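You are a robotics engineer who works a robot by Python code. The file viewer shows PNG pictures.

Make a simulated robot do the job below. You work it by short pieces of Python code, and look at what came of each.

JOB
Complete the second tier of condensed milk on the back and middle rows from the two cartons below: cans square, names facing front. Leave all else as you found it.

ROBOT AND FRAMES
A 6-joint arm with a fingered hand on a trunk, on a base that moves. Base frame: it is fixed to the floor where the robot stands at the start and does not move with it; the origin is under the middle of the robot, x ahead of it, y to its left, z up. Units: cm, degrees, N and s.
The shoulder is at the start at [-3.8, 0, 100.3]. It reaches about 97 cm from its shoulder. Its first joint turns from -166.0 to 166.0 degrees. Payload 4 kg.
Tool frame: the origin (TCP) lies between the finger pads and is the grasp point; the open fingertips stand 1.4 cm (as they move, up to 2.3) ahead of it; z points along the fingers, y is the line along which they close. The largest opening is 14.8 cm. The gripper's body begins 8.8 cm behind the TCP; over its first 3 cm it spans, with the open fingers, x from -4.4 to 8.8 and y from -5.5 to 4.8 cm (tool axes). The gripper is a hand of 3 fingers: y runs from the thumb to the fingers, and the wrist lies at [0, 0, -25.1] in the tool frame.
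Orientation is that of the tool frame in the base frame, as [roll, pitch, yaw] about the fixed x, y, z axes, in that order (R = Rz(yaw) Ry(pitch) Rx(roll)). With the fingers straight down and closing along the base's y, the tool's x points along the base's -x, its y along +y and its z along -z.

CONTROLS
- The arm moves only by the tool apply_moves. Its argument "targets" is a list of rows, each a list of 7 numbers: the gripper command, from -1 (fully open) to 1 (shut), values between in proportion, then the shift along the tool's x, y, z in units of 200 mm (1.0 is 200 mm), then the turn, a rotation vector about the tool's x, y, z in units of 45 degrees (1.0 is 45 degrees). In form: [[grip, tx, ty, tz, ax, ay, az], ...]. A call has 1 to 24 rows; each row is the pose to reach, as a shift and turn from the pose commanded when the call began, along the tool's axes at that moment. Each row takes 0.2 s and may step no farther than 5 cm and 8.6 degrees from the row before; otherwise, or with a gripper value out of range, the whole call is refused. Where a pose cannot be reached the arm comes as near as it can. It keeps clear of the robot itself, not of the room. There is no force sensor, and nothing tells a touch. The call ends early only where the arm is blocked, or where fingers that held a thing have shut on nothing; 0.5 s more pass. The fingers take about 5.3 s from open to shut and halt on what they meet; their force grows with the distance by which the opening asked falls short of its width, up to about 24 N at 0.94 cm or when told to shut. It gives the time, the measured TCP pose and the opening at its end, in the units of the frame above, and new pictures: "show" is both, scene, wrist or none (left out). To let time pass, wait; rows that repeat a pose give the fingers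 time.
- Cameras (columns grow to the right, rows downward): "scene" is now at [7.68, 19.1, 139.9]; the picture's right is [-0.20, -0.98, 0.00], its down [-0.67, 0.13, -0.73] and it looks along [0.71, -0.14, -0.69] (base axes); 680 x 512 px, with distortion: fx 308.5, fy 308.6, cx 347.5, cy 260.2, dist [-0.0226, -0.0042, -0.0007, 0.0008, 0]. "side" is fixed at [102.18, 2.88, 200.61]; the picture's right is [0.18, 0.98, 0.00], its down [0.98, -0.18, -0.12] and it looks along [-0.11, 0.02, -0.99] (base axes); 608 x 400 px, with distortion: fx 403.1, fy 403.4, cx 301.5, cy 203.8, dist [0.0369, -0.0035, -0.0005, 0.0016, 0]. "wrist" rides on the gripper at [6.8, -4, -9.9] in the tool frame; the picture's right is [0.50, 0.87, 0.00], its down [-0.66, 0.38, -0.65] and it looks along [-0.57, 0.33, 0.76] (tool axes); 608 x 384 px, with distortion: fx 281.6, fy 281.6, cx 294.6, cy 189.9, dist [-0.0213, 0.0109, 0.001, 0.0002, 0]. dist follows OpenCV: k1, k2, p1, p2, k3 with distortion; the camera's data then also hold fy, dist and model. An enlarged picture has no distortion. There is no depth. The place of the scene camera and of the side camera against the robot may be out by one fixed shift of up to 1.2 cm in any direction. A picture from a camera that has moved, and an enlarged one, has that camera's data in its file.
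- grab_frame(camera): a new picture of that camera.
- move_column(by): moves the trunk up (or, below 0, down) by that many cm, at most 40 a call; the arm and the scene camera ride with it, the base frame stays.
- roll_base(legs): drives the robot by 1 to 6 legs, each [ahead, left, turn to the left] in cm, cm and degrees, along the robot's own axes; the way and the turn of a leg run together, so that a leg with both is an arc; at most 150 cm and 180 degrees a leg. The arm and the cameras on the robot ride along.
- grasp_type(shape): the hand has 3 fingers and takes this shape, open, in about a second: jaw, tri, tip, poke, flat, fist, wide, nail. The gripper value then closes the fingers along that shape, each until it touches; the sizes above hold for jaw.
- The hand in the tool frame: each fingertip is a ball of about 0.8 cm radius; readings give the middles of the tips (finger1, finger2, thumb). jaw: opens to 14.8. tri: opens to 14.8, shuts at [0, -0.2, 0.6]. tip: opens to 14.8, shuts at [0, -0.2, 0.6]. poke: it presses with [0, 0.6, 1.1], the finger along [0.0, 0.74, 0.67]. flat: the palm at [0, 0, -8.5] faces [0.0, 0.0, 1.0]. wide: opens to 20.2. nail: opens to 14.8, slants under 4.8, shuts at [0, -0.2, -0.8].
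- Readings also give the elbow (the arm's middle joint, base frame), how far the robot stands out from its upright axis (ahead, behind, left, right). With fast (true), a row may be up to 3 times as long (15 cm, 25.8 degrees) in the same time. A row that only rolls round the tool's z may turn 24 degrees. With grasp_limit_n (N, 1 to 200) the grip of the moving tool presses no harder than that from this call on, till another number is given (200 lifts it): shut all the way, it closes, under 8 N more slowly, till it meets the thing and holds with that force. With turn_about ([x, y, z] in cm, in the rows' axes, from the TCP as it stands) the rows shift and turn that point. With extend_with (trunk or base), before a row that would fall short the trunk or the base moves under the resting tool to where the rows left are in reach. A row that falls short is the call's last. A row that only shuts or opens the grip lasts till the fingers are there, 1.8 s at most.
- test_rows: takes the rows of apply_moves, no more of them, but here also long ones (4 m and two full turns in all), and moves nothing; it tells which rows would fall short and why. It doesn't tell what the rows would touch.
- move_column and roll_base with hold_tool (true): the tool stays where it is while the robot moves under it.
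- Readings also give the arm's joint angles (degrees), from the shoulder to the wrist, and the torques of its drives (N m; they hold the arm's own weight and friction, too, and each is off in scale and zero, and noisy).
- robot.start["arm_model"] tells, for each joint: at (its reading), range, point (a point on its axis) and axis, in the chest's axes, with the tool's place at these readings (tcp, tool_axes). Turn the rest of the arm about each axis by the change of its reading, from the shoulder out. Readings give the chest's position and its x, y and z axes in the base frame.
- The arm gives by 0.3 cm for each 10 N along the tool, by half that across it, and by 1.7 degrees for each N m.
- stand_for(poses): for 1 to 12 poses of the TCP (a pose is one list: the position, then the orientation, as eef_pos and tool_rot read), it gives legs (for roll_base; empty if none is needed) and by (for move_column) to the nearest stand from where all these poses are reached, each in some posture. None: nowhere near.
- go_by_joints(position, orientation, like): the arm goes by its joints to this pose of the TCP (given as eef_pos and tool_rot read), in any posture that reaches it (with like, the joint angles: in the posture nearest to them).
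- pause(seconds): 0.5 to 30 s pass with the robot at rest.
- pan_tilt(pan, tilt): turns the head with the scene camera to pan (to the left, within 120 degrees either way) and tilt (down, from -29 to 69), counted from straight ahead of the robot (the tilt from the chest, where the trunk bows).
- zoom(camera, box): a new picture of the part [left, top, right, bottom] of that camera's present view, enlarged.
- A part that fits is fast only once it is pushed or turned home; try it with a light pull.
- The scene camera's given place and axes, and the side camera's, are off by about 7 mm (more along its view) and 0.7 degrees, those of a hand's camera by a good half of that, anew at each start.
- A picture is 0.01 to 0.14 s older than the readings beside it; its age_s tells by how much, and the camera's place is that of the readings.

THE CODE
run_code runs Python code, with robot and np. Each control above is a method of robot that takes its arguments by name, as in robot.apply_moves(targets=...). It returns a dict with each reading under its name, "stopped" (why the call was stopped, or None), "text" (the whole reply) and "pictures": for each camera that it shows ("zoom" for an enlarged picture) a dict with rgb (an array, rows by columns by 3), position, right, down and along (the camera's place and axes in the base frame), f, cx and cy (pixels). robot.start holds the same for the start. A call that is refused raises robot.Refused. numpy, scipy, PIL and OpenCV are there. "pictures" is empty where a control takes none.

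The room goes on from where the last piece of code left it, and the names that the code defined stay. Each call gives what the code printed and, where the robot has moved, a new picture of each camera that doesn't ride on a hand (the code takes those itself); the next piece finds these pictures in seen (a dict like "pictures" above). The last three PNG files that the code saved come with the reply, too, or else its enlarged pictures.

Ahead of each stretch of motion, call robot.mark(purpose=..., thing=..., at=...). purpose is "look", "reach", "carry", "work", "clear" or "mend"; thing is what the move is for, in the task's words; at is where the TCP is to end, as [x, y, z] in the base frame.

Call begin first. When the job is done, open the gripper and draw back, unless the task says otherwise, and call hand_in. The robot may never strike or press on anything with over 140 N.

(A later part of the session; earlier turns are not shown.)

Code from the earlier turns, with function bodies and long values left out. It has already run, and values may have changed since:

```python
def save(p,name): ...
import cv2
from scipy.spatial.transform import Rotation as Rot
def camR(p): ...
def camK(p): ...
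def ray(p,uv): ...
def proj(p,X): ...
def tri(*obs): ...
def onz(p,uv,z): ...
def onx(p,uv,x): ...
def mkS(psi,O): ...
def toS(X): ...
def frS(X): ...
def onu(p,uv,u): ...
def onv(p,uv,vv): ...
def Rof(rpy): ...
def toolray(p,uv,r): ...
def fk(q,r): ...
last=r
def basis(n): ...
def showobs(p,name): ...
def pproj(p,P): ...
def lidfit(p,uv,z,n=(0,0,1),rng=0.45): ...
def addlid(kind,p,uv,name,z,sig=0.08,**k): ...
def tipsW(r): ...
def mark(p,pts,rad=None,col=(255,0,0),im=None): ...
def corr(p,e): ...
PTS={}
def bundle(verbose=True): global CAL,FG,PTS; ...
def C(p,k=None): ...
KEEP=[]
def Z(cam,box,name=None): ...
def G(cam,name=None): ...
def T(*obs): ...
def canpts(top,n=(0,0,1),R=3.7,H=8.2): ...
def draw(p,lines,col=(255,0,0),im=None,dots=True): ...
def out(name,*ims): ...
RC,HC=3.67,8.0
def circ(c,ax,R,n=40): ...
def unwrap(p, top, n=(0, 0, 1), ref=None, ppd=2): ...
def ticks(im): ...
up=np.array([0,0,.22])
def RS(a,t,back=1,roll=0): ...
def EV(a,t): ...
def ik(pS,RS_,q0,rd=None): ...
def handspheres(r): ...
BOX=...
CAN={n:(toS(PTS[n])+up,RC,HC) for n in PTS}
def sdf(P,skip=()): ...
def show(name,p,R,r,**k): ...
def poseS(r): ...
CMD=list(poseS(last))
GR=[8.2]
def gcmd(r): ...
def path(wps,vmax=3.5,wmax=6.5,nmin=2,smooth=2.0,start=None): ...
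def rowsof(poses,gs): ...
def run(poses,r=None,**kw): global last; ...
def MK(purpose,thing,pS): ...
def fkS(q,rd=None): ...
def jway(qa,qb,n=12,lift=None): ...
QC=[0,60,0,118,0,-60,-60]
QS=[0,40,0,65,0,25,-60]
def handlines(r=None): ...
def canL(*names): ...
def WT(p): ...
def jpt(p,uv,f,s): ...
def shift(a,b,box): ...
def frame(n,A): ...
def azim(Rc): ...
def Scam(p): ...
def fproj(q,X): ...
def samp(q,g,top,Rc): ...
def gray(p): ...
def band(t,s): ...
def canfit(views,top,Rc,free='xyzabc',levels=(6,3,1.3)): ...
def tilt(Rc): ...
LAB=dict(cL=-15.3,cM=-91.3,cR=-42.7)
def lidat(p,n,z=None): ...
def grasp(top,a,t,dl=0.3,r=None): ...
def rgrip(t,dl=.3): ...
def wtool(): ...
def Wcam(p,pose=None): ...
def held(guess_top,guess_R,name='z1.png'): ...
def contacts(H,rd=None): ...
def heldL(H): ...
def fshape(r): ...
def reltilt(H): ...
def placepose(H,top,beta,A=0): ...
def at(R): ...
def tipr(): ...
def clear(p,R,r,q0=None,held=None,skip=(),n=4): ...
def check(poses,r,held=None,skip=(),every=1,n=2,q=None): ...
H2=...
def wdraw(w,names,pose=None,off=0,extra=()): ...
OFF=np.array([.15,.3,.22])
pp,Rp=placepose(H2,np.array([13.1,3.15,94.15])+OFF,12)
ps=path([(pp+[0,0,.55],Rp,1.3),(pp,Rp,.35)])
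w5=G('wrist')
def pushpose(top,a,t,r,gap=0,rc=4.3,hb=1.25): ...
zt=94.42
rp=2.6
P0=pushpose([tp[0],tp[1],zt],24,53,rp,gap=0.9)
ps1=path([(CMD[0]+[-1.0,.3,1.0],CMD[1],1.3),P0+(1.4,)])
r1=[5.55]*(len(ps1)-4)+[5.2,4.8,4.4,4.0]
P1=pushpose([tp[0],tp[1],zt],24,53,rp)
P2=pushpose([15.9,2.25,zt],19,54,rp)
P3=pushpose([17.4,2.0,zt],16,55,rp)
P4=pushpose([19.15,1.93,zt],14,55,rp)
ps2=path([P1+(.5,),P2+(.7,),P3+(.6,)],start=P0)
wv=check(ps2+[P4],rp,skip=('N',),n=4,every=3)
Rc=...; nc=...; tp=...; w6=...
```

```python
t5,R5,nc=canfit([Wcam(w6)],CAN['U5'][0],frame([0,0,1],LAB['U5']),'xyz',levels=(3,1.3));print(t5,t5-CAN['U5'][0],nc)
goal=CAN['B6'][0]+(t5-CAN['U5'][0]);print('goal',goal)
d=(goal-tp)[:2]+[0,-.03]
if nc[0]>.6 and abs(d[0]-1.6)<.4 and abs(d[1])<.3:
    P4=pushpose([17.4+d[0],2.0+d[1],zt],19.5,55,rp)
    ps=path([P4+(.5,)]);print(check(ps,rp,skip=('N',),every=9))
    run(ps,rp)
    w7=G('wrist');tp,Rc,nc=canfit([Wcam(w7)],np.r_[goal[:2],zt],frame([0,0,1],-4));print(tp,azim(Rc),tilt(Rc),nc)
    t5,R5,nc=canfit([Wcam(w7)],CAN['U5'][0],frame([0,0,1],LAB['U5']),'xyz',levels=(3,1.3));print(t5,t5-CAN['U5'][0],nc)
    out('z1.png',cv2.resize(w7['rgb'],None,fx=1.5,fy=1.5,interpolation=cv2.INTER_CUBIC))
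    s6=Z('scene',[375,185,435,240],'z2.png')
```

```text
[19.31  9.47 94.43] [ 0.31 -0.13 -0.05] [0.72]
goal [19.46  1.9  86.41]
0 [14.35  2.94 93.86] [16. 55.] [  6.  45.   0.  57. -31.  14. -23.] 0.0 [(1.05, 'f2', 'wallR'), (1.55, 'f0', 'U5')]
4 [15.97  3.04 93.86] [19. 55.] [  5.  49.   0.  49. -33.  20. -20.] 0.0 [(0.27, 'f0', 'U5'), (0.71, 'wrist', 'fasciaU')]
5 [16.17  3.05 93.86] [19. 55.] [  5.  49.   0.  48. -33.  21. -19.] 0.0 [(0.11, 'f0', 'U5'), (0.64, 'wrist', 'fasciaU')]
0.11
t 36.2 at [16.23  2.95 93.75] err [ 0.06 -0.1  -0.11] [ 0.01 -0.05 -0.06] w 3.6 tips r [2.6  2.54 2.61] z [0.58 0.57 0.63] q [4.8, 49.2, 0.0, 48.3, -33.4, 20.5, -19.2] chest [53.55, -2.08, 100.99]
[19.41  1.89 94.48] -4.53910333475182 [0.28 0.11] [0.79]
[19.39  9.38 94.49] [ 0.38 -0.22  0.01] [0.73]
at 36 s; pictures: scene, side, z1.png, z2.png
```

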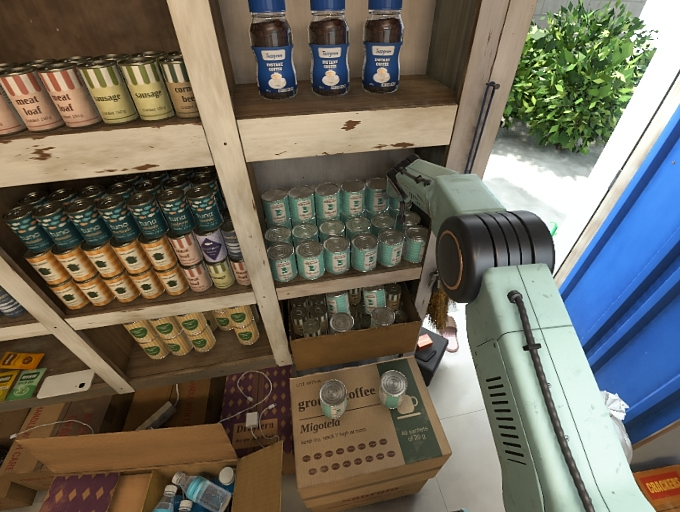

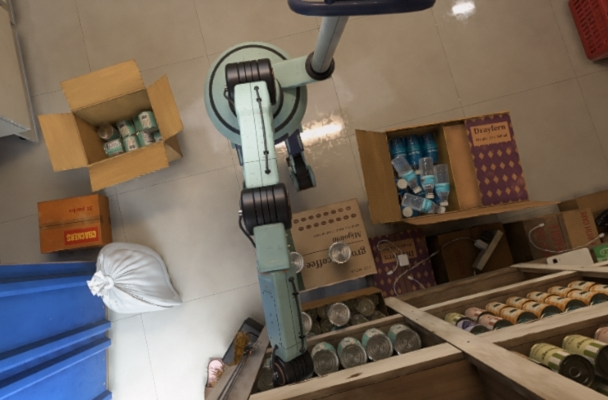

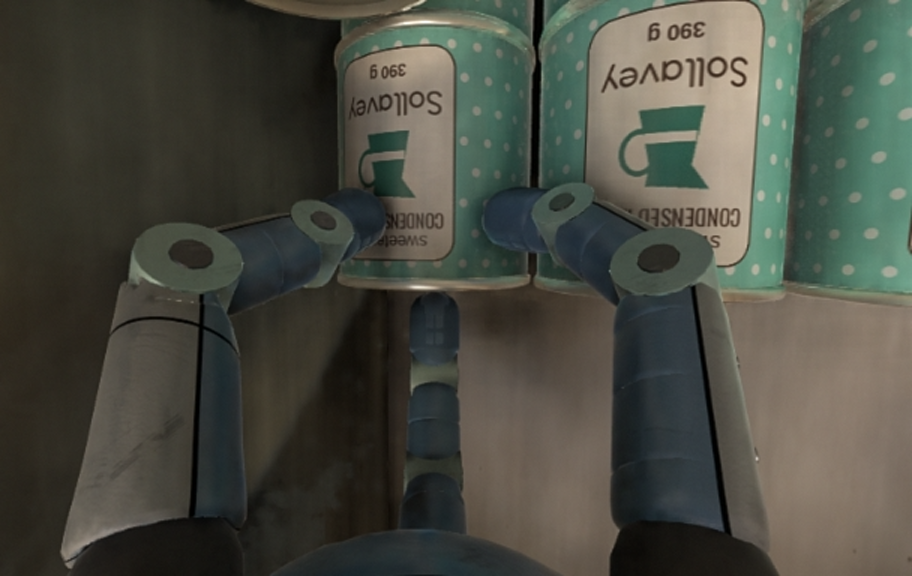

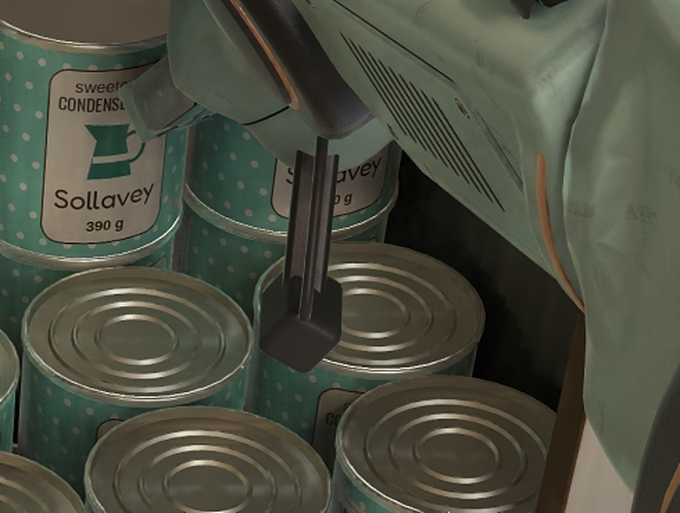

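```python
CAN['U6']=(tp.copy()-[.25,-.1,0],RC,HC);CAN.pop('N')
OFFC=np.array([.09,.09,-.15])
def grasp(top,a,t,dz=1.4,rb=4.3,rs_=4.15):
    h,e,z=EV(a,t);r=4.5
    for _ in range(200): c=1.5*r*np.cos(np.radians(t))-rb;r=.7*r+.3*np.sqrt(rs_**2-c*c)/.866
    return np.array(top)+rb*h-[0,0,dz]-r*e-.55*z
def Hof(p,R,top,A): return (np.array(top)-p)@R,R.T@frame([0,0,1],A)
t=36
for a in (15,20,25):
  A=LAB['cR']+a;pg=grasp(CAN['cR'][0]+OFFC,A,t);Hn=Hof(pg,RS(A,t),CAN['cR'][0]+OFFC,LAB['cR'])
  for u0,v0 in ((6.6,5.3),(7.2,5.5)):
    for beta in (0,3):
      p,R=placepose(Hn,[u0,v0,94.4],beta);show('a%d b%d %s'%(a,beta,(u0,v0)),p+[0,0,.5],R,5.5,q0=QS,n=3)
for a in (25,30,35):
  for top in ([6.8,5.4,zt],[11.6,1.8,zt]):
    p,R=pushpose(top,a,53,3.0,gap=.8 if top[0]<8 else 0);show('push a%d'%a,p,R,3.0,q0=QS,n=3)
```

```text
a15 b0 (6.6, 5.3) [ 6.87  5.23 91.26] [  6.  39.   0.  63.  -8.  32. -45.] 0.0 [(-0.95, 'f2', 'postR'), (0.88, 'body', 'postR'), (1.84, 'f0', 'F5')]
a15 b3 (6.6, 5.3) [ 6.64  5.29 91.46] [  6.  37.   0.  68. -11.  26. -43.] 0.0 [(-1.02, 'f2', 'postR'), (0.98, 'body', 'postR'), (1.94, 'f0', 'F5')]
a15 b0 (7.2, 5.5) [ 7.47  5.43 91.26] [  6.  40.   0.  61.  -8.  33. -45.] 0.0 [(-0.35, 'f2', 'postR'), (1.27, 'body', 'postR'), (1.84, 'f0', 'F5')]
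a15 b3 (7.2, 5.5) [ 7.24  5.49 91.46] [  6.  38.   0.  66. -11.  27. -43.] 0.0 [(-0.63, 'f2', 'postR'), (1.23, 'body', 'postR'), (1.94, 'f0', 'F5')]
a20 b0 (6.6, 5.3) [ 6.86  5.2  91.26] [  5.  39.   0.  62. -14.  33. -35.] 0.0 [(-0.52, 'f2', 'postR'), (1.38, 'body', 'postR'), (1.84, 'f0', 'F5')]
a20 b3 (6.6, 5.3) [ 6.64  5.28 91.46] [  4.  37.   0.  67. -19.  28. -31.] 0.0 [(-0.41, 'f2', 'postR'), (1.56, 'body', 'postR'), (1.94, 'f0', 'F5')]
a20 b0 (7.2, 5.5) [ 7.46  5.4  91.26] [  5.  40.   0.  60. -14.  34. -35.] 0.0 [(-0.25, 'f2', 'postR'), (1.28, 'wrist', 'fasciaU'), (1.72, 'body', 'postR')]
a20 b3 (7.2, 5.5) [ 7.24  5.48 91.46] [  4.  38.   0.  65. -19.  29. -31.] 0.0 [(-0.21, 'f2', 'postR'), (1.8, 'body', 'postR'), (1.94, 'f0', 'F5')]
a25 b0 (6.6, 5.3) [ 6.85  5.18 91.26] [  4.  40.   0.  61. -20.  36. -26.] 0.0 [(0.03, 'f2', 'postR'), (1.18, 'wrist', 'fasciaU'), (1.84, 'f0', 'F5')]
a25 b3 (6.6, 5.3) [ 6.64  5.28 91.46] [  3.  38.   0.  65. -25.  31. -20.] 0.0 [(0.1, 'f2', 'postR'), (1.94, 'f0', 'F5'), (1.94, 'f2', 'F6')]
a25 b0 (7.2, 5.5) [ 7.45  5.38 91.26] [  3.  41.   0.  59. -20.  37. -26.] 0.0 [(0.3, 'f2', 'postR'), (0.62, 'wrist', 'fasciaU'), (1.84, 'f2', 'F6')]
a25 b3 (7.2, 5.5) [ 7.24  5.48 91.46] [  3.  39.   0.  63. -25.  32. -21.] 0.0 [(0.44, 'f2', 'postR'), (1.69, 'wrist', 'fasciaU'), (1.94, 'f2', 'F6')]
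push a25 [ 3.39  6.99 93.61] [ -0.  29.   0.  88. -84.  19.  39.] 0.0 [(2.62, 'f2', 'postR'), (4.71, 'f0', 'F5'), (4.71, 'f2', 'F6')]
push a25 [ 8.91  3.05 93.61] [  4.  37.   0.  72. -61.  18.  13.] 0.0 [(0.25, 'f2', 'postR'), (0.7, 'body', 'postR'), (2.11, 'f2', 'wallR')]
push a30 [ 3.54  7.28 93.61] [ -2.  30.   0.  85. -79.  25.  38.] 0.0 [(3.27, 'f2', 'postR'), (4.71, 'f0', 'F5'), (4.73, 'f2', 'F6')]
push a30 [ 9.03  3.28 93.61] [  2.  38.   0.  69. -62.  24.  18.] 0.0 [(0.75, 'f2', 'postR'), (1.68, 'body', 'postR'), (2.62, 'f2', 'wallR')]
push a35 [ 3.72  7.56 93.61] [ -4.  32.   0.  82. -75.  31.  38.] 0.0 [(3.81, 'f2', 'postR'), (4.71, 'f0', 'F5'), (4.77, 'f2', 'F6')]
push a35 [ 9.17  3.5  93.61] [  0.  40.   0.  66. -62.  31.  20.] 0.0 [(1.2, 'f2', 'postR'), (2.33, 'wrist', 'fasciaU'), (2.66, 'body', 'postR')]
at 36 s; pictures: none, as the robot has not moved
```

```python
def toCarton(A,t,top,vout,back=1,dz=1.4):
    Rg=RS(A,t,back);pg=grasp(top,A,t,dz);a0,t0=at(CMD[1]);h=EV(a0,t0)[0]
    p1=CMD[0]-4*h+[0,0,.3];pe=np.array([-4.,vout,94.]);Re=RS(a0*.6,47,back)
    q=last['joint angles']
    for p,R in path([(p1,CMD[1]),(pe,Re)],vmax=2): q,_=ik(p,R,q)
    pre=pg-7*Rg[:,2]+[0,0,4];qb,e=ik(pre,Rg,QC)
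    return pg,Rg,path([(p1,CMD[1],2.5),(pe,Re,4.0)]+jway(q,qb)+[(pg-4.5*Rg[:,2],Rg,3.0),(pg,Rg,1.8)],vmax=4.4,wmax=7.8)
A=LAB['cR']+25;t=38
pg,Rg,ps=toCarton(A,t,CAN['cR'][0]+OFFC,12)
rs=np.clip(rp+0.28*(np.arange(len(ps))-2),rp,5.7);print(len(ps))
print(check(ps,rs,every=2,skip=('U6',)))
print(robot.test_rows(targets=rowsof(ps[:24],rs))['text'])
```

```text
22
0 [15.15  3.41 93.94] [19. 55.] [  5.  47.   0.  53. -38.  19. -15.] 0.0 [(0.58, 'f0', 'U5'), (0.94, 'wrist', 'fasciaU')]
2 [10.03  5.49 94.13] [18. 54.] [  3.  37.   0.  71. -56.  14.   5.] 0.0 [(2.29, 'f2', 'postR'), (2.48, 'body', 'postR')]
4 [ 3.11  8.7  94.07] [15. 50.] [  2.  26.   0.  89. -70.  10.  19.] 0.0 [(3.32, 'f2', 'postR'), (5.13, 'f0', 'F5')]
6 [-3.48 11.75 93.3 ] [11. 47.] [  0.  19.   0. 103. -79.   8.  27.] 0.0 [(5.41, 'f0', 'F4'), (6.53, 'f2', 'F5')]
8 [-7.27 13.42 86.61] [ 3. 40.] [  1.  21.   0. 108. -94.   1.  36.] 0.0 [(4.19, 'f1', 'F4'), (4.38, 'f1', 'F5')]
10 [-11.49  14.95  79.5 ] [-9. 35.] [  4.  25.   0. 113. -63.  -9.  -1.] 0.0 [(5.38, 'f1', 'fasciaL'), (6.11, 'f1', 'F4')]
12 [-16.64  16.16  72.98] [-22.  34.] [  6.  31.   0. 120. -53. -21. -20.] 0.0 [(9.02, 'f1', 'fasciaL'), (10.94, 'f1', 'F4')]
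14 [-22.72  15.72  67.32] [-25.  36.] [ 10.  38.   0. 129. -39. -36. -44.] 0.0 [(5.34, 'f2', 'cR'), (6.91, 'f0', 'cR')]
16 [-27.38  13.55  62.75] [-18.  38.] [ 12.  47.   0. 134. -27. -50. -65.] 0.0 [(3.28, 'f2', 'cR'), (3.46, 'f0', 'cR')]
18 [-26.15  13.89  57.78] [-18.  38.] [ 11.  55.   0. 128. -24. -51. -66.] 0.0 [(1.71, 'f1', 'cR'), (1.9, 'f2', 'cR')]
19 [-25.17  14.2   56.28] [-18.  38.] [ 10.  57.   0. 124. -24. -51. -66.] 0.0 [(0.26, 'f1', 'cR'), (1.32, 'f2', 'cR')]
20 [-24.26  14.49  55.05] [-18.  38.] [  9.  59.   0. 122. -23. -50. -65.] 0.0 [(0.26, 'f1', 'cR'), (0.91, 'f2', 'cR')]
21 [-23.81  14.64  54.44] [-18.  38.] [  9.  60.   0. 120. -23. -49. -65.] 0.0 [(0.41, 'f1', 'cR'), (0.75, 'f2', 'cR')]
0.26
every row is in reach
fingertips at the last pose, as now bent (base frame): [[102.6, 2.1, 53.0], [106.3, 1.1, 55.5], [104.3, -2.1, 53.1]]
at 36 s; pictures: scene, side
```

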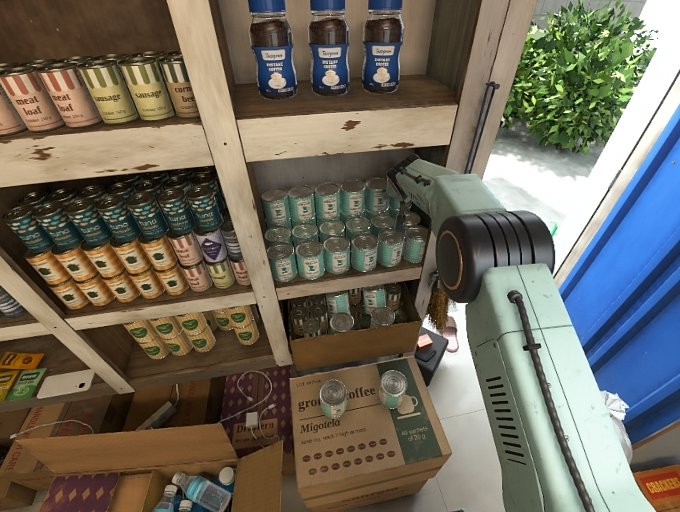

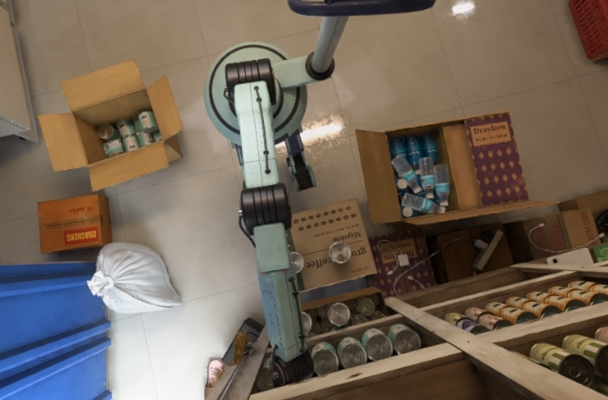

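```python
def toCarton(A,t,top,vout,back=1,dz=1.4):
    Rg=RS(A,t,back);pg=grasp(top,A,t,dz);a0,t0=at(CMD[1]);h=EV(a0,t0)[0];dn=EV(A,12)[2]
    p1=CMD[0]-4*h+[0,0,.3];pe=np.array([-4.,vout,94.]);Re=RS(a0*.6,47,back)
    q=last['joint angles']
    for p,R in path([(p1,CMD[1]),(pe,Re)],vmax=2): q,_=ik(p,R,q)
    pre=pg-11*dn;qb,e=ik(pre,Rg,QC)
    return pg,Rg,path([(p1,CMD[1],2.5),(pe,Re,4.0)]+jway(q,qb)+[(pg-4.5*dn,Rg,3.0),(pg,Rg,1.8)],vmax=4.4,wmax=7.8)
pg,Rg,ps=toCarton(A,t,CAN['cR'][0]+OFFC,12)
rs=np.clip(rp+0.28*(np.arange(len(ps))-2),rp,5.9);print(len(ps))
wv=check(ps,rs,every=5,skip=('U6',))
def inreach(ps):
    tx=robot.test_rows(targets=rowsof(ps[:24],[GR[0]]*24))['text']
    if 'every row is in reach' not in tx: print(tx)
    return 'every row is in reach' in tx
if wv>.45 and inreach(ps):
    MK('reach','condensed milk can on the coffee carton',pg)
    run(ps+[ps[-1]],list(rs)+[.8])
    H0=held(CAN['cR'][0]+OFFC,frame([0,0,1],LAB['cR']));contacts(H0)
    s7=Z('scene',[350,165,440,250],'z2.png')
```

```text
21
0 [15.12  3.42 93.94] [19. 55.] [  5.  47.   0.  53. -38.  19. -15.] 0.0 [(0.59, 'f0', 'U5'), (0.95, 'wrist', 'fasciaU')]
5 [-0.86 10.54 93.99] [13. 49.] [  1.  21.   0.  98. -77.   9.  25.] 0.0 [(5.25, 'f0', 'F4'), (5.59, 'f0', 'F5')]
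10 [-12.22  15.45  78.6 ] [-11.  34.] [  4.  26.   0. 115. -60. -11.  -5.] 0.0 [(5.59, 'f1', 'fasciaL'), (6.72, 'f1', 'F4')]
15 [-25.51  14.15  64.01] [-18.  38.] [ 11.  44.   0. 133. -27. -46. -62.] 0.0 [(3.25, 'f2', 'cR'), (3.43, 'f0', 'cR')]
20 [-23.81  14.64  54.44] [-18.  38.] [  9.  60.   0. 120. -23. -49. -65.] 0.0 [(0.58, 'f1', 'cR'), (0.93, 'f2', 'cR')]
t 42.9 at [-23.98  14.48  54.39] err [-0.18 -0.16 -0.05] [-0.17  0.39 -0.05] w 7.5 tips r [4.2  4.02 4.87] z [0.51 0.53 0.65] q [8.7, 60.0, 0.0, 120.5, -23.2, -48.8, -65.0] chest [53.57, -2.08, 100.99]
can top [-24.52  14.08  58.41] name -41.4 tilt [-4.81 -2.  ] [0.94]
 tip 0 ahead -0.97 left 3.95 up -5.58 radius 4.07
 tip 1 ahead 4.15 left 0.35 up -2.30 radius 4.17
 tip 2 ahead -1.19 left -3.94 up -5.89 radius 4.11
 relative tilt 32.80969380827376
at 43 s; pictures: scene, side, z1.png, z2.png
```

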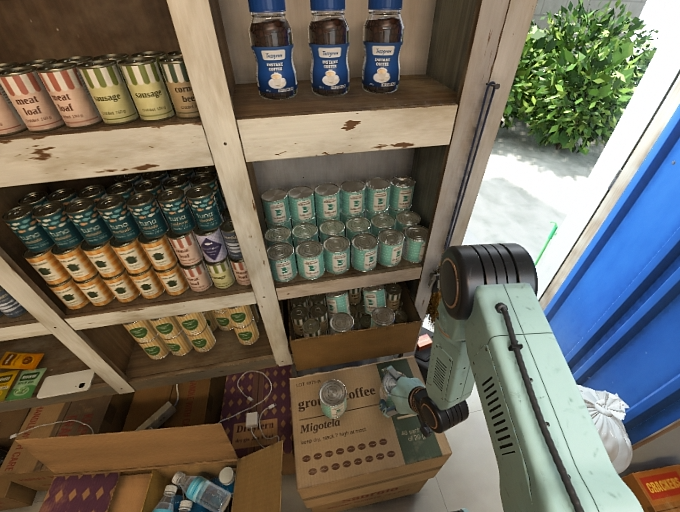

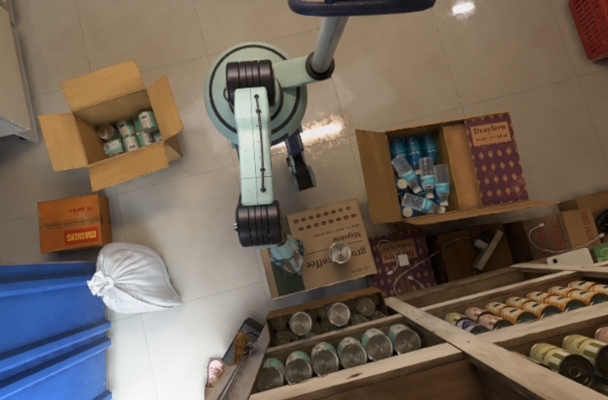

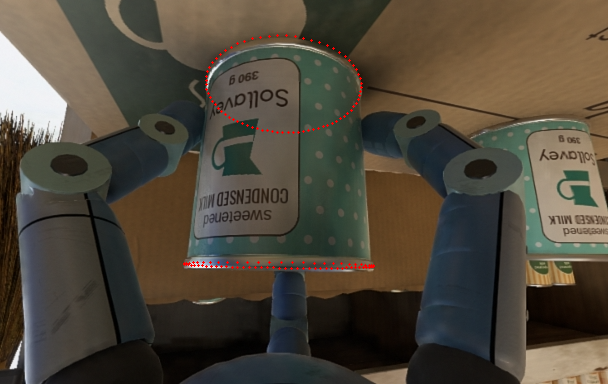

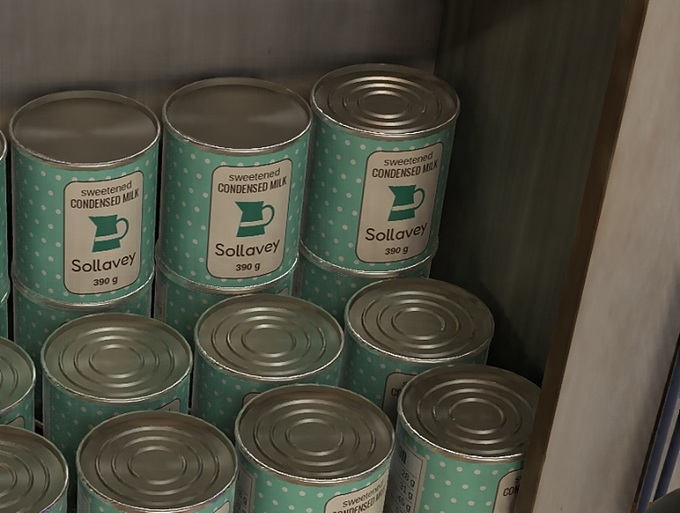

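```python
CAN.pop('cR')
def toShelf(H,spot,tplace,ventry,lift=7,hoff=(-1.5,0,1.2),vmid=None):
    b=tplace-reltilt(H);pp,Rp=placepose(H,spot,b);hov=pp+hoff
    pe,Re=placepose(H,[-10,ventry,97],b+3);pm,Rm_=placepose(H,[0,ventry*.55+spot[1]*.45 if vmid is None else vmid,96.2],b+1)
    p1=CMD[0]+[0,0,lift];qa,_=ik(p1,CMD[1],last['joint angles']);q,_=ik(hov,Rp,QS)
    for p,R in path([(pm,Rm_),(pe,Re)],vmax=2,start=(hov,Rp)): q,_=ik(p,R,q)
    return pp,path([(p1,CMD[1],3.0)]+jway(qa,q)+[(pm,Rm_,3.6),(hov,Rp,2.4)],vmax=4.4,wmax=7.8)
spot=np.array([7.5,6.2,94.35])
pp,ps=toShelf(H0,spot,38.5,14,hoff=(-1.5,1.3,1.2));print(len(ps))
wv=check(ps,4.8,held=H0,every=3)
if wv>.6 and inreach(ps):
    MK('carry','condensed milk can for the middle row',pp)
    run(ps,0.8)
    H2=held(CMD[0]+CMD[1]@H0[0],CMD[1]@H0[1],None);contacts(H2);w4=KEEP[-1]
    out('z1.png',cv2.resize(wdraw(w4,['U4','U5','U6','M4','M5','M6','F5','F6']),None,fx=1.5,fy=1.5,interpolation=cv2.INTER_CUBIC))
    for b in (3,5,7):
        p,R=placepose(H2,spot,b);print(at(R));show('b%d'%b,p+[0,0,.3],R,5.5,q0=QS,n=3)
```

```text
18
0 [-23.81  14.64  55.77] [-18.  38.] [  9.  58.   0. 122. -23. -49. -65.] 0.0 [(1.1, 'can', 'coffee'), (2.63, 'f0', 'coffee')]
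3 [-21.49  16.7   64.34] [-22.  35.] [  6.  43.   0. 125. -31. -35. -49.] 0.0 [(7.35, 'f0', 'cL'), (7.53, 'can', 'cL')]
6 [-15.49  17.82  75.51] [-8. 28.] [ -1.  27.   0. 117. -46.  -5. -13.] 0.0 [(8.15, 'f1', 'fasciaL'), (9.77, 'f1', 'F4')]
9 [-11.34  15.54  87.6 ] [17. 36.] [ -6.  17.   0. 111. -63.  15.  18.] 0.0 [(7.2, 'f1', 'F4'), (7.86, 'can', 'F4')]
12 [-4.79 12.49 93.07] [24. 40.] [ -4.  20.   0.  98. -53.  23.  12.] 0.0 [(3.61, 'can', 'F5'), (3.67, 'can', 'F4')]
15 [ 3.34  9.15 92.24] [24. 39.] [ -0.  32.   0.  76. -33.  28. -12.] 0.0 [(1.43, 'can', 'F5'), (1.86, 'can', 'F4')]
17 [ 6.19  7.74 91.91] [24. 38.] [  1.  37.   0.  67. -27.  32. -19.] 0.0 [(1.09, 'can', 'F5'), (1.29, 'can', 'F6')]
would fall short: row 8, 9, 10, 11 (row 8: the arm can't take that pose from this posture; short by 1.8 cm and 3.0 degrees; another posture of the arm reaches the last pose; with extend_with the robot looks for a place from which the rows are in reach)
fingertips at the last pose, as now bent (base frame): [[134.6, -0.5, 90.1], [137.8, -5.6, 93.9], [131.7, -7.9, 89.8]]
at 43 s; pictures: scene, side
```

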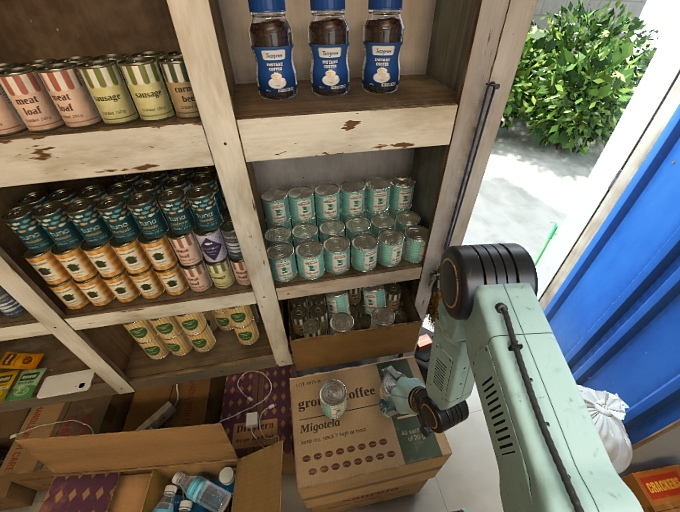

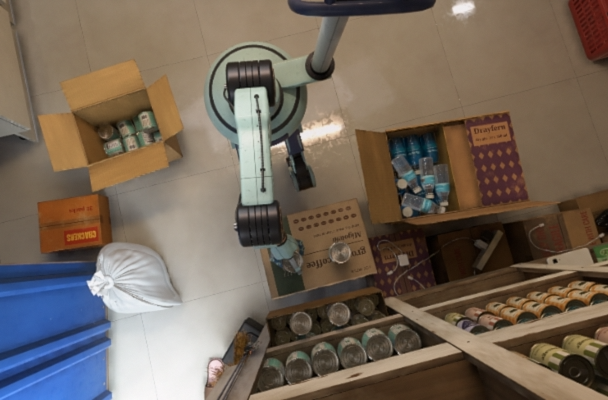

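```python
_path=path;LASTW=[None]
def path(wps,**k):
    LASTW[0]=(wps,k);return _path(wps,**k)
def joints(ps):
    q=last['joint angles'];Q=[]
    for p,R in ps: q,_=ik(p,R,q);Q.append(q)
    return np.array(Q)
def respace():
    wps,k=LASTW[0];c=[]
    for f in (1,.93,.86,.79,.72,.65):
        for wm in (k['wmax'],k['wmax']*.94):
            w=[(wps[0][0],wps[0][1],(wps[0][2] if len(wps[0])>2 else k['vmax'])*f)]+list(wps[1:]);ps=_path(w,**dict(k,wmax=wm));Q=joints(ps)
            c.append((np.abs(Q[:,5]).min()-(len(ps)>23)*1.5,len(c),ps))
    c.sort(reverse=True)
    for sc,_,ps in c[:6]:
        if inreach(ps): print('respaced',len(ps),round(sc,1));return ps
    raise RuntimeError('no way')
pp,ps=toShelf(H0,spot,38.5,14,hoff=(-1.5,1.3,1.2));ps=respace()
wv=check(ps,4.8,held=H0,every=30)
if wv>.6:
    MK('carry','condensed milk can for the middle row',pp)
    run(ps,0.8)
    H2=held(CMD[0]+CMD[1]@H0[0],CMD[1]@H0[1],None);contacts(H2);w4=KEEP[-1]
    out('z1.png',cv2.resize(wdraw(w4,['U4','U5','U6','M4','M5','M6','F5','F6']),None,fx=1.5,fy=1.5,interpolation=cv2.INTER_CUBIC))
    for b in (3,5,7):
        p,R=placepose(H2,spot,b);print(at(R));show('b%d'%b,p+[0,0,.3],R,5.5,q0=QS,n=3)
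```

```text
would fall short: row 9 (row 9: the arm can't take that pose from this posture; short by 2.5 cm and 4.0 degrees; another posture of the arm reaches the last pose; with extend_with the robot looks for a place from which the rows are in reach)
fingertips at the last pose, as now bent (base frame): [[134.6, -0.5, 90.1], [137.8, -5.6, 93.9], [131.7, -7.9, 89.8]]
would fall short: row 9 (row 9: the arm can't take that pose from this posture; short by 2.5 cm and 4.0 degrees; another posture of the arm reaches the last pose; with extend_with the robot looks for a place from which the rows are in reach)
fingertips at the last pose, as now bent (base frame): [[134.6, -0.5, 90.1], [137.8, -5.6, 93.9], [131.7, -7.9, 89.8]]
would fall short: row 9 (row 9: the arm can't take that pose from this posture; short by 1.7 cm and 3.0 degrees; another posture of the arm reaches the last pose; with extend_with the robot looks for a place from which the rows are in reach)
fingertips at the last pose, as now bent (base frame): [[134.6, -0.5, 90.1], [137.8, -5.6, 93.9], [131.7, -7.9, 89.8]]
would fall short: row 9 (row 9: the arm can't take that pose from this posture; short by 1.7 cm and 3.0 degrees; another posture of the arm reaches the last pose; with extend_with the robot looks for a place from which the rows are in reach)
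fingertips at the last pose, as now bent (base frame): [[134.6, -0.5, 90.1], [137.8, -5.6, 93.9], [131.7, -7.9, 89.8]]
would fall short: row 8, 9, 10, 11 (row 8: the arm can't take that pose from this posture; short by 1.8 cm and 3.0 degrees; another posture of the arm reaches the last pose; with extend_with the robot looks for a place from which the rows are in reach)
fingertips at the last pose, as now bent (base frame): [[134.6, -0.5, 90.1], [137.8, -5.6, 93.9], [131.7, -7.9, 89.8]]
would fall short: row 8, 9, 10, 11 (row 8: the arm can't take that pose from this posture; short by 1.8 cm and 3.0 degrees; another posture of the arm reaches the last pose; with extend_with the robot looks for a place from which the rows are in reach)
fingertips at the last pose, as now bent (base frame): [[134.6, -0.5, 90.1], [137.8, -5.6, 93.9], [131.7, -7.9, 89.8]]
Traceback (most recent call last):
  File "code42", line 19, in <module>
    pp,ps=toShelf(H0,spot,38.5,14,hoff=(-1.5,1.3,1.2));ps=respace()
                                                          ~~~~~~~^^
  File "code42", line 18, in respace
    raise RuntimeError('no way')
RuntimeError: no way
at 43 s; pictures: scene, side
```

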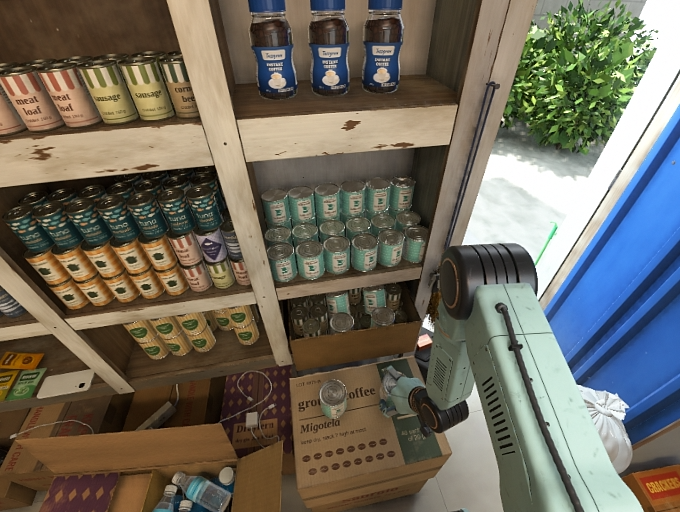

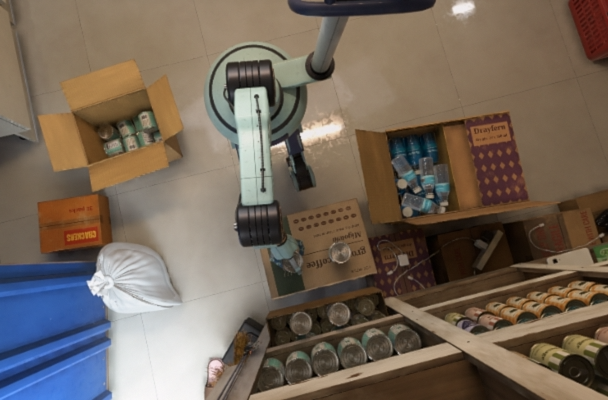

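```python
JV=dict(d5=0,dy=0)
def jway(qa,qb,n=16):
    qa=np.array(qa,float);qb=np.array(qb,float);w=[];s0=qa[5]/(qa[5]-qb[5]) if qa[5]*qb[5]<0 else .5
    for s in np.linspace(0,1,n+1)[1:]:
        q=qa*(1-s)+qb*s;bmp=np.sin(np.pi/2*(s/s0 if s<s0 else (1-s)/(1-s0)))
        q[4]+=JV['d5']*bmp;q[6]-=JV['d5']*bmp*np.cos(np.radians(q[5]));p,R=fkS(q)
        if JV['dy']:
            q2=q.copy();q2[5]+=1;ax=Rot.from_matrix(fkS(q2)[1]@R.T).as_rotvec();ax=np.cross(ax,R[:,2]);ax/=np.linalg.norm(ax)
            Q=Rot.from_rotvec(ax*np.radians(JV['dy']*bmp)).as_matrix();W=p-25.1*R[:,2];p=W+Q@(p-W);R=Q@R
        w.append((p,R))
    return w
for d5 in (0,25,50,-25):
  for dy in (0,-.7,.7):
    JV.update(d5=d5,dy=dy);pp,ps=toShelf(H0,spot,38.5,14,hoff=(-1.5,1.3,1.2))
    print(d5,dy,len(ps),robot.test_rows(targets=rowsof(ps[:24],[.8]*24))['text'][:150].split('\n')[0])
```

```text
0 0 18 would fall short: row 8 (row 8: the arm can't take that pose from this posture; short by 1.8 cm and 3.0 degrees; another posture of the arm reaches th
0 -0.7 18 every row is in reach
0 0.7 18 would fall short: row 8, 9, 10, 11, 12, 13, 14, 15, 16, 17, 18 (row 8: the arm can't take that pose from this posture; short by 1.9 cm and 3.0 degrees
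25 0 18 would fall short: row 8, 9, 10, 11, 12, 13, 14, 15, 16, 17, 18 (row 8: the arm can't take that pose from this posture; short by 2.0 cm and 3.0 degrees
25 -0.7 18 every row is in reach
25 0.7 18 would fall short: row 8, 9, 10, 14, 15, 16, 17, 18 (row 8: the arm can't take that pose from this posture; short by 1.9 cm and 2.0 degrees; another po
50 0 19 would fall short: row 9, 10, 11, 12, 15, 16, 17, 18, 19 (row 9: the arm can't take that pose from this posture; short by 3.7 cm and 4.0 degrees; anoth
50 -0.7 19 every row is in reach
50 0.7 19 would fall short: row 9, 10, 11, 15, 16, 17, 18, 19 (row 9: the arm can't take that pose from this posture; short by 3.8 cm and 4.0 degrees; another p
-25 0 19 every row is in reach
-25 -0.7 19 every row is in reach
-25 0.7 19 would fall short: row 9, 10, 11, 12, 13, 14, 15, 16, 17, 18 (row 9: the arm can't take that pose from this posture; short by 2.6 cm and 4.0 degrees; a
at 43 s; pictures: scene, side
```

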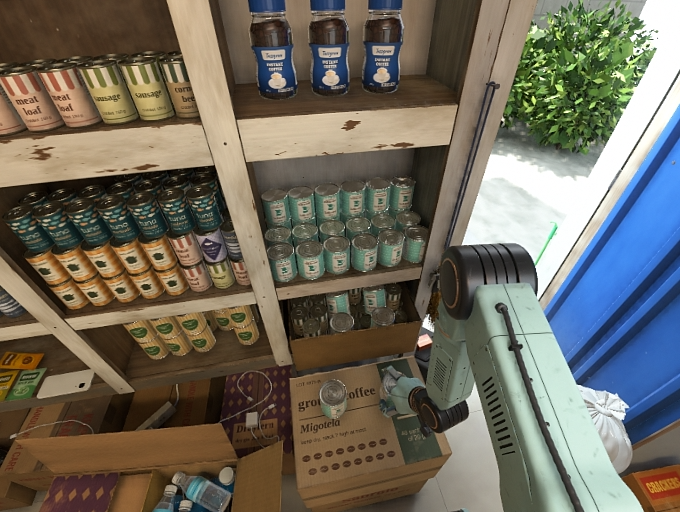

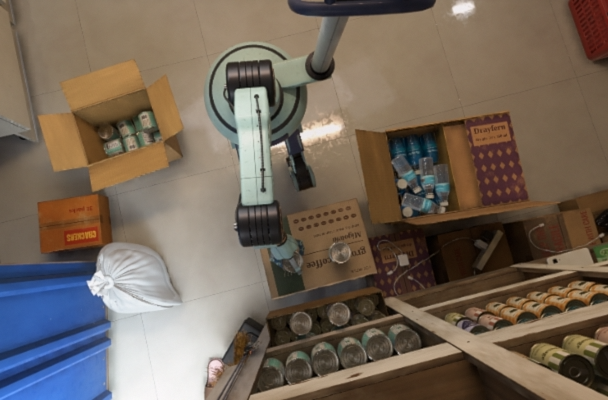

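```python
def tune(make):
    good=[];dys=np.arange(-2,1.3,.4)
    for d5 in (0,-25,25):
        for dy in dys:
            JV.update(d5=d5,dy=dy);o=make();ps=o[-1]
            if 'every row is in reach' in robot.test_rows(targets=rowsof(ps[:24],[GR[0]]*24))['text']: good.append((round(dy,1),o))
        if len(good)>=2: break
        good=[]
    print('d5',d5,'good',[g[0] for g in good],'rows',len(good[len(good)//2][1][-1]));return good[len(good)//2][1]
pp,ps=tune(lambda:toShelf(H0,spot,38.5,14,hoff=(-1.5,1.3,1.2)))
wv=check(ps,4.8,held=H0,every=30)
if wv>.6:
    MK('carry','condensed milk can for the middle row',pp)
    run(ps,0.8)
    H2=held(CMD[0]+CMD[1]@H0[0],CMD[1]@H0[1],None);contacts(H2);w4=KEEP[-1]
    out('z1.png',cv2.resize(wdraw(w4,['U4','U5','U6','M4','M5','M6','F5','F6']),None,fx=1.5,fy=1.5,interpolation=cv2.INTER_CUBIC))
    for b in (3,5,7):
        p,R=placepose(H2,spot,b);print(at(R));show('b%d'%b,p+[0,0,.3],R,5.5,q0=QS,n=3)
```

```text
d5 0 good [np.float64(-0.8), np.float64(-0.4)] rows 18
0 [-23.81  14.64  55.77] [-18.  38.] [  9.  58.   0. 122. -23. -49. -65.] 0.0 [(1.1, 'can', 'coffee'), (2.63, 'f0', 'coffee')]
17 [ 6.19  7.74 91.91] [24. 39.] [  1.  37.   0.  67. -27.  32. -19.] 0.0 [(1.09, 'can', 'F5'), (1.29, 'can', 'F6')]
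t 47.0 at [ 6.25  7.66 91.72] err [ 0.06 -0.07 -0.19] [ 0.15  0.18 -0.06] w 7.4 tips r [4.19 3.72 5.09] z [0.57 0.53 0.5 ] q [1.3, 36.8, 0.0, 66.8, -26.2, 31.7, -19.8] chest [53.61, -2.08, 101.0]
can top [ 4.54  8.06 95.79] name -1.2 tilt [-11.29   5.59] [0.96]
 tip 0 ahead -1.09 left 3.90 up -5.66 radius 4.05
 tip 1 ahead 4.33 left 0.38 up -3.00 radius 4.34
 tip 2 ahead -1.38 left -3.97 up -5.72 radius 4.20
 relative tilt 25.805979650604193
[23.99 28.81]
b3 [ 8.16  6.35 90.74] [  4.  48.   0.  44. -11.  51. -34.] 0.0 [(-1.72, 'wrist', 'fasciaU'), (1.24, 'arm', 'fasciaU'), (1.28, 'f2', 'postR')]
[23.99 30.81]
b5 [ 8.02  6.41 90.88] [  3.  45.   0.  48. -13.  46. -33.] 0.0 [(-1.15, 'wrist', 'fasciaU'), (1.28, 'f2', 'postR'), (1.64, 'f2', 'F6')]
[23.99 32.81]
b7 [ 7.89  6.47 91.02] [  3.  44.   0.  53. -16.  42. -30.] 0.0 [(-0.72, 'wrist', 'fasciaU'), (1.31, 'f2', 'postR'), (1.7, 'f2', 'F6')]
at 47 s; pictures: scene, side, z1.png
```

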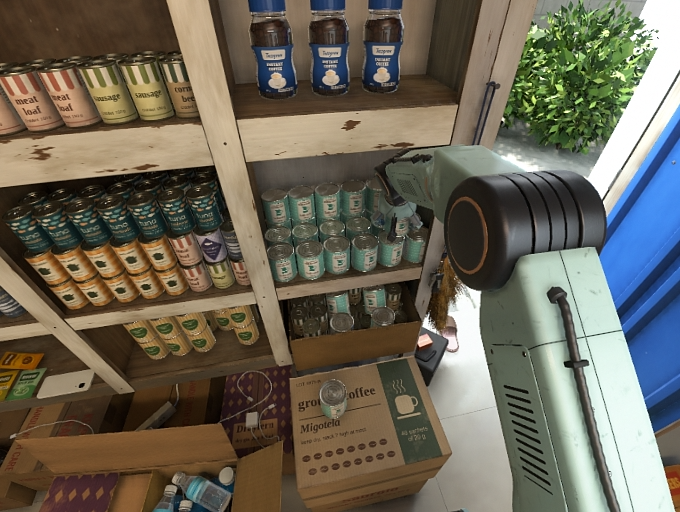

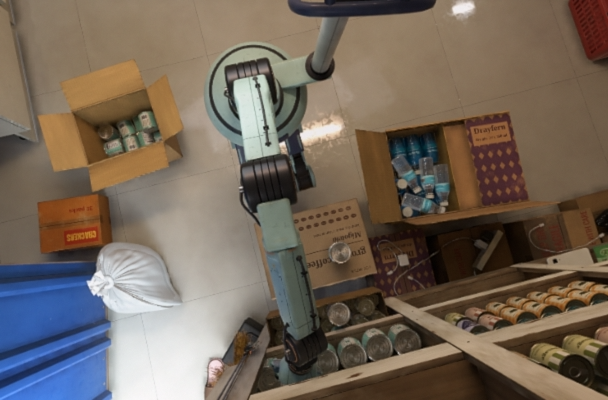

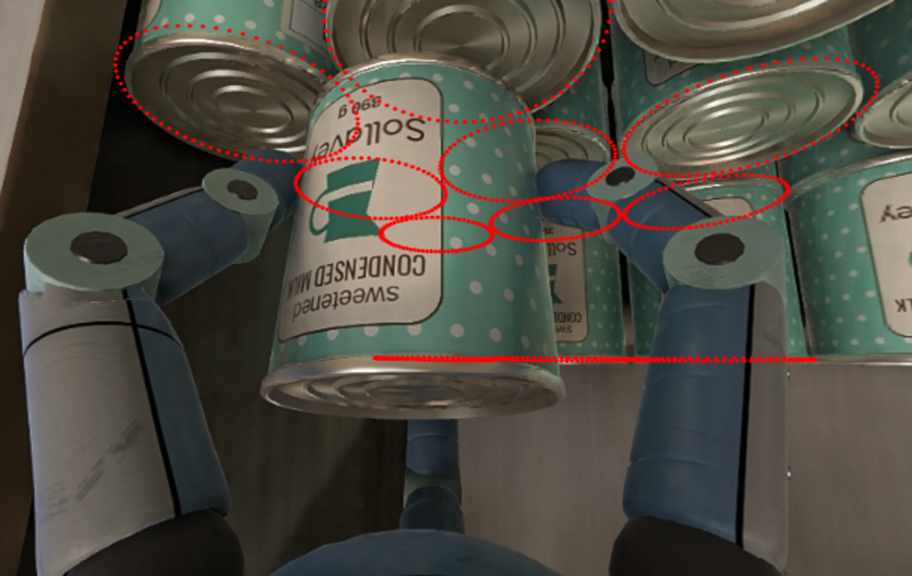

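```python
def setdown(H,spot,b,ropen=5.55,what='condensed milk can for the middle row',A=0,minc=.4):
    global tp,Rc
    pp,Rp=placepose(H,spot,b,A)
    ps=path([(pp+[0,0,.7],Rp,1.3),(pp,Rp,.4)])
    wv=check(ps+[ps[-1]],[4.9]*len(ps)+[ropen],every=9,n=3)
    if wv<minc: print('too tight');return
    run(ps,GR[0]);print(last['joint torques'])
    MK('clear',what,pp);run([ps[-1]],ropen)
    w=G('wrist');h=EV(*at(Rp))[0];tp,Rc,nc=canfit([Wcam(w)],np.r_[spot[:2],94.42]-h*b*.05,frame([0,0,1],A));print('stands',tp,azim(Rc),tilt(Rc),nc)
    CAN['N']=(tp.copy(),RC,HC)
    out('z1.png',cv2.resize(wdraw(w,[],extra=canpts(tp,Rc[:,2],RC,HC)),None,fx=1.3,fy=1.3,interpolation=cv2.INTER_CUBIC))
    u,v=proj(C(G('scene')),frS(tp))[0];Z('scene',[u-55,v-30,u+55,v+52],'z2.png')
setdown(H2,np.array([7.9,6.0,94.15]),12.5)
```

```text
0 [ 6.61  7.42 91.82] [24. 38.] [  1.  38.   0.  66. -26.  32. -20.] 0.0 [(2.01, 'wrist', 'fasciaU'), (2.29, 'f2', 'postR'), (2.5, 'f0', 'F5')]
5 [ 7.89  6.45 90.87] [24. 38.] [  2.  41.   0.  61. -24.  33. -22.] 0.0 [(1.27, 'wrist', 'fasciaU'), (1.31, 'f2', 'postR'), (1.35, 'f2', 'F6')]
t 48.3 at [ 8.    6.3  90.87] err [ 0.12 -0.15 -0.  ] [ 0.13  0.35 -0.06] w 7.39 tips r [4.2  3.72 5.01] z [0.49 0.53 0.39] q [2.6, 40.9, 0.0, 60.4, -22.9, 33.5, -23.3] chest [53.58, -2.08, 101.0]
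[-0.18, -27.89, -1.77, -6.19, 0.05, 0.01, 0.06]
t 49.4 at [ 7.86  6.36 90.65] err [-0.03 -0.09 -0.22] [-0.01  0.18  0.09] w 9.61 tips r [5.59 5.72 5.63] z [0.56 0.45 0.63] q [2.5, 40.9, 0.0, 60.7, -23.3, 33.2, -22.9] chest [53.58, -2.08, 101.0]
stands [ 7.11  6.37 94.55] -0.6770479367557412 [-0.47  0.2 ] [0.96]
at 49 s; pictures: scene, side, z1.png, z2.png
```

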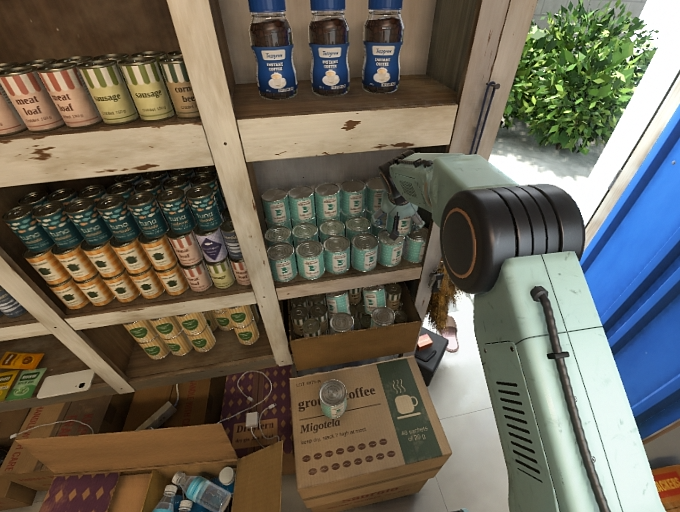

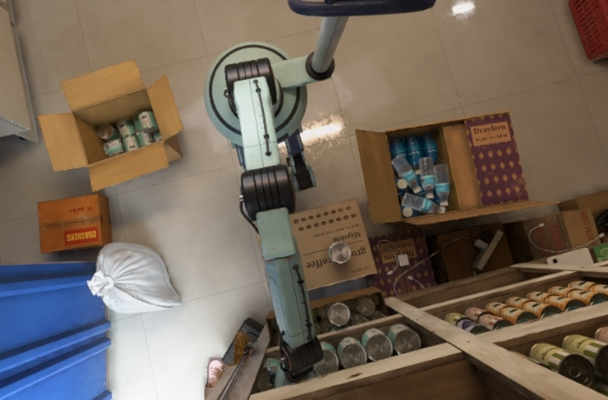

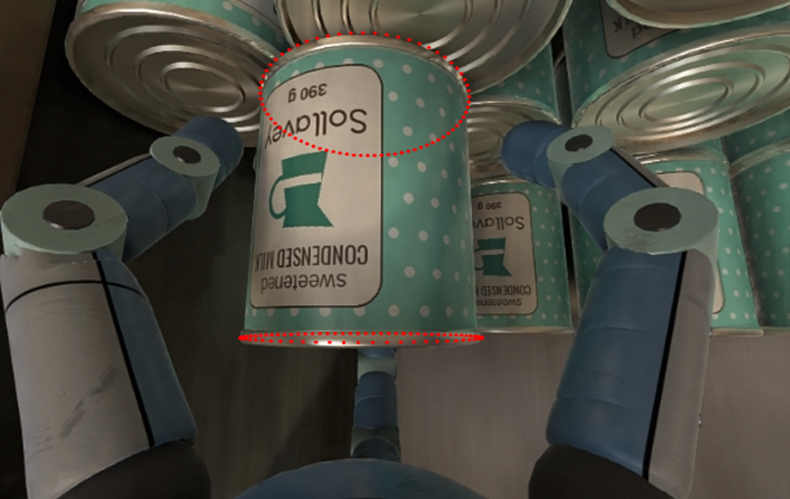

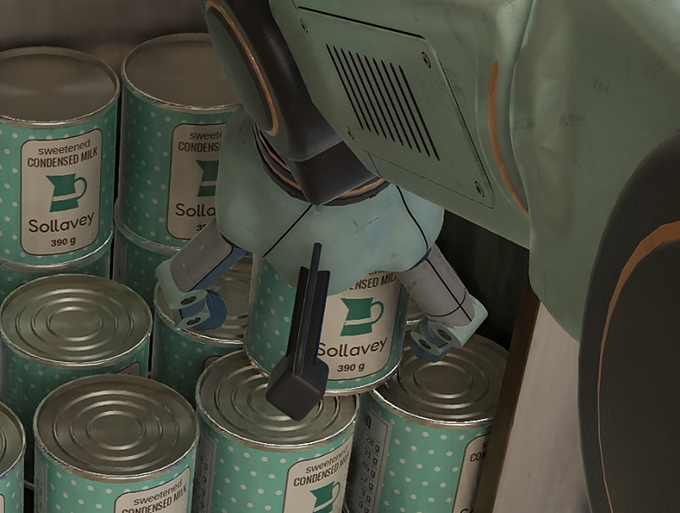

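```python
SM={n:toS(PTS[n])+up+[.2,0,0] for n in PTS}   # the scene camera's map
for n in ('M4','M5','M6','F5'): print(n,lidat(s7,SM[n])[0]-SM[n])
u6=lidat(s7,SM['B6']+[0,0,8])[0];print('U6',u6,u6-SM['B6'],'push frame offset',np.array([17.4+d[0],2+d[1]])-u6[:2])
POFF=np.array([17.4+d[0],2+d[1]])-u6[:2]
def slide(goal,a,rp=3.0,t=52,via=(),short=1.0,minc=.35,what='condensed milk can for the middle row',a2=None,go=True):
    global PUSH
    a2=a if a2 is None else a2
    a0,t0=at(CMD[1]);h=EV(a0,t0)[0];goal=np.array(goal[:2],float);pts=[tp[:2]]+[np.array(v,float) for v in via]+[goal]
    dv=pts[-1]-pts[-2];end=goal-short*dv/np.linalg.norm(dv)
    P0=pushpose([*tp[:2],zt],a,t,rp,gap=0.8);rise=max(1.0,tp[2]+1.2-(CMD[0]+CMD[1]@np.array(last['fingertips'][1]))[2])
    ps1=path([(CMD[0]-.3*h+[0,0,rise],RS(a0,t0+3) ,1.3),P0+(1.3,)]);n=len(ps1);r1=np.minimum(GR[0],4.0+.32*np.arange(n)[::-1])
    w1_=check(ps1+[ps1[-1]],list(r1)+[rp],n=3,every=20)
    ps2=path([pushpose([*tp[:2],zt],a,t,rp)+(.5,)]+[pushpose([*v,zt],a,t,rp)+(.7,) for v in pts[1:-1]]+[pushpose([*end,zt],a2,t,rp)+(.7,)],start=P0)
    PE=pushpose([*goal,zt],a2,t,rp);w2_=check(ps2+[PE],rp,skip=('N',),n=3,every=20)
    if min(w1_,w2_)<minc or not go: print('not moved');return
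    MK('reach',what,P0[0]);run(ps1+[ps1[-1]],list(r1)+[rp])
    MK('work',what,PE[0]);run(ps2,rp);PUSH=(end,a2,t,rp);lookpush()
def lookpush():
    global tp,Rc,wl,sl
    wl=G('wrist');tp,Rc,nc=canfit([Wcam(wl)],[*PUSH[0],zt],frame([0,0,1],azim(Rc)));print('can',tp,'rel. to aim',tp[:2]-PUSH[0],azim(Rc),tilt(Rc),nc)
    out('z1.png',cv2.resize(wl['rgb'],None,fx=1.3,fy=1.3,interpolation=cv2.INTER_CUBIC))
    u,v=proj(C(G('scene')),frS(tp))[0];sl=Z('scene',[u-40,v-12,u+40,v+48],'z2.png')
slide(SM['M6'][:2]+POFF,36)
```

```text
M4 [-0.04  0.03 -0.  ]
M5 [-0.05  0.02 -0.  ]
M6 [-0.03  0.04 -0.  ]
F5 [-0.02  0.04 -0.  ]
U6 [18.79  1.82 94.24] [-0.21  0.08  8.  ] push frame offset [0.55 0.11]
0 [ 7.79  6.49 91.43] [24. 39.] [  2.  40.   0.  62. -25.  32. -21.] 0.0 [(0.24, 'f2', 'N'), (0.74, 'f1', 'N'), (1.01, 'f0', 'N')]
1 [ 7.46  6.66 92.38] [25. 41.] [  2.  38.   0.  66. -30.  30. -16.] 0.0 [(0.07, 'f2', 'N'), (0.61, 'f1', 'N'), (0.86, 'f0', 'N')]
2 [ 6.57  7.16 92.88] [28. 44.] [  0.  36.   0.  70. -43.  28.  -1.] 0.0 [(0.14, 'f2', 'N'), (0.72, 'f1', 'N'), (0.93, 'f0', 'N')]
6 [ 4.09  8.56 93.64] [36. 52.] [ -5.  33.   0.  80. -71.  33.  34.] 0.0 [(0.46, 'f1', 'N'), (0.62, 'f0', 'N'), (0.62, 'f2', 'N')]
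0 [ 4.26  8.44 93.64] [36. 52.] [ -5.  33.   0.  79. -71.  33.  34.] 0.0 [(4.76, 'f0', 'F5'), (4.76, 'f2', 'F5'), (4.84, 'f2', 'postR')]
12 [ 9.56  3.38 93.64] [36. 52.] [  0.  41.   0.  63. -58.  32.  17.] 0.0 [(1.46, 'wrist', 'fasciaU'), (1.52, 'f2', 'postR'), (2.77, 'body', 'postR')]
not moved
at 49 s; pictures: none, as the robot has not moved
```

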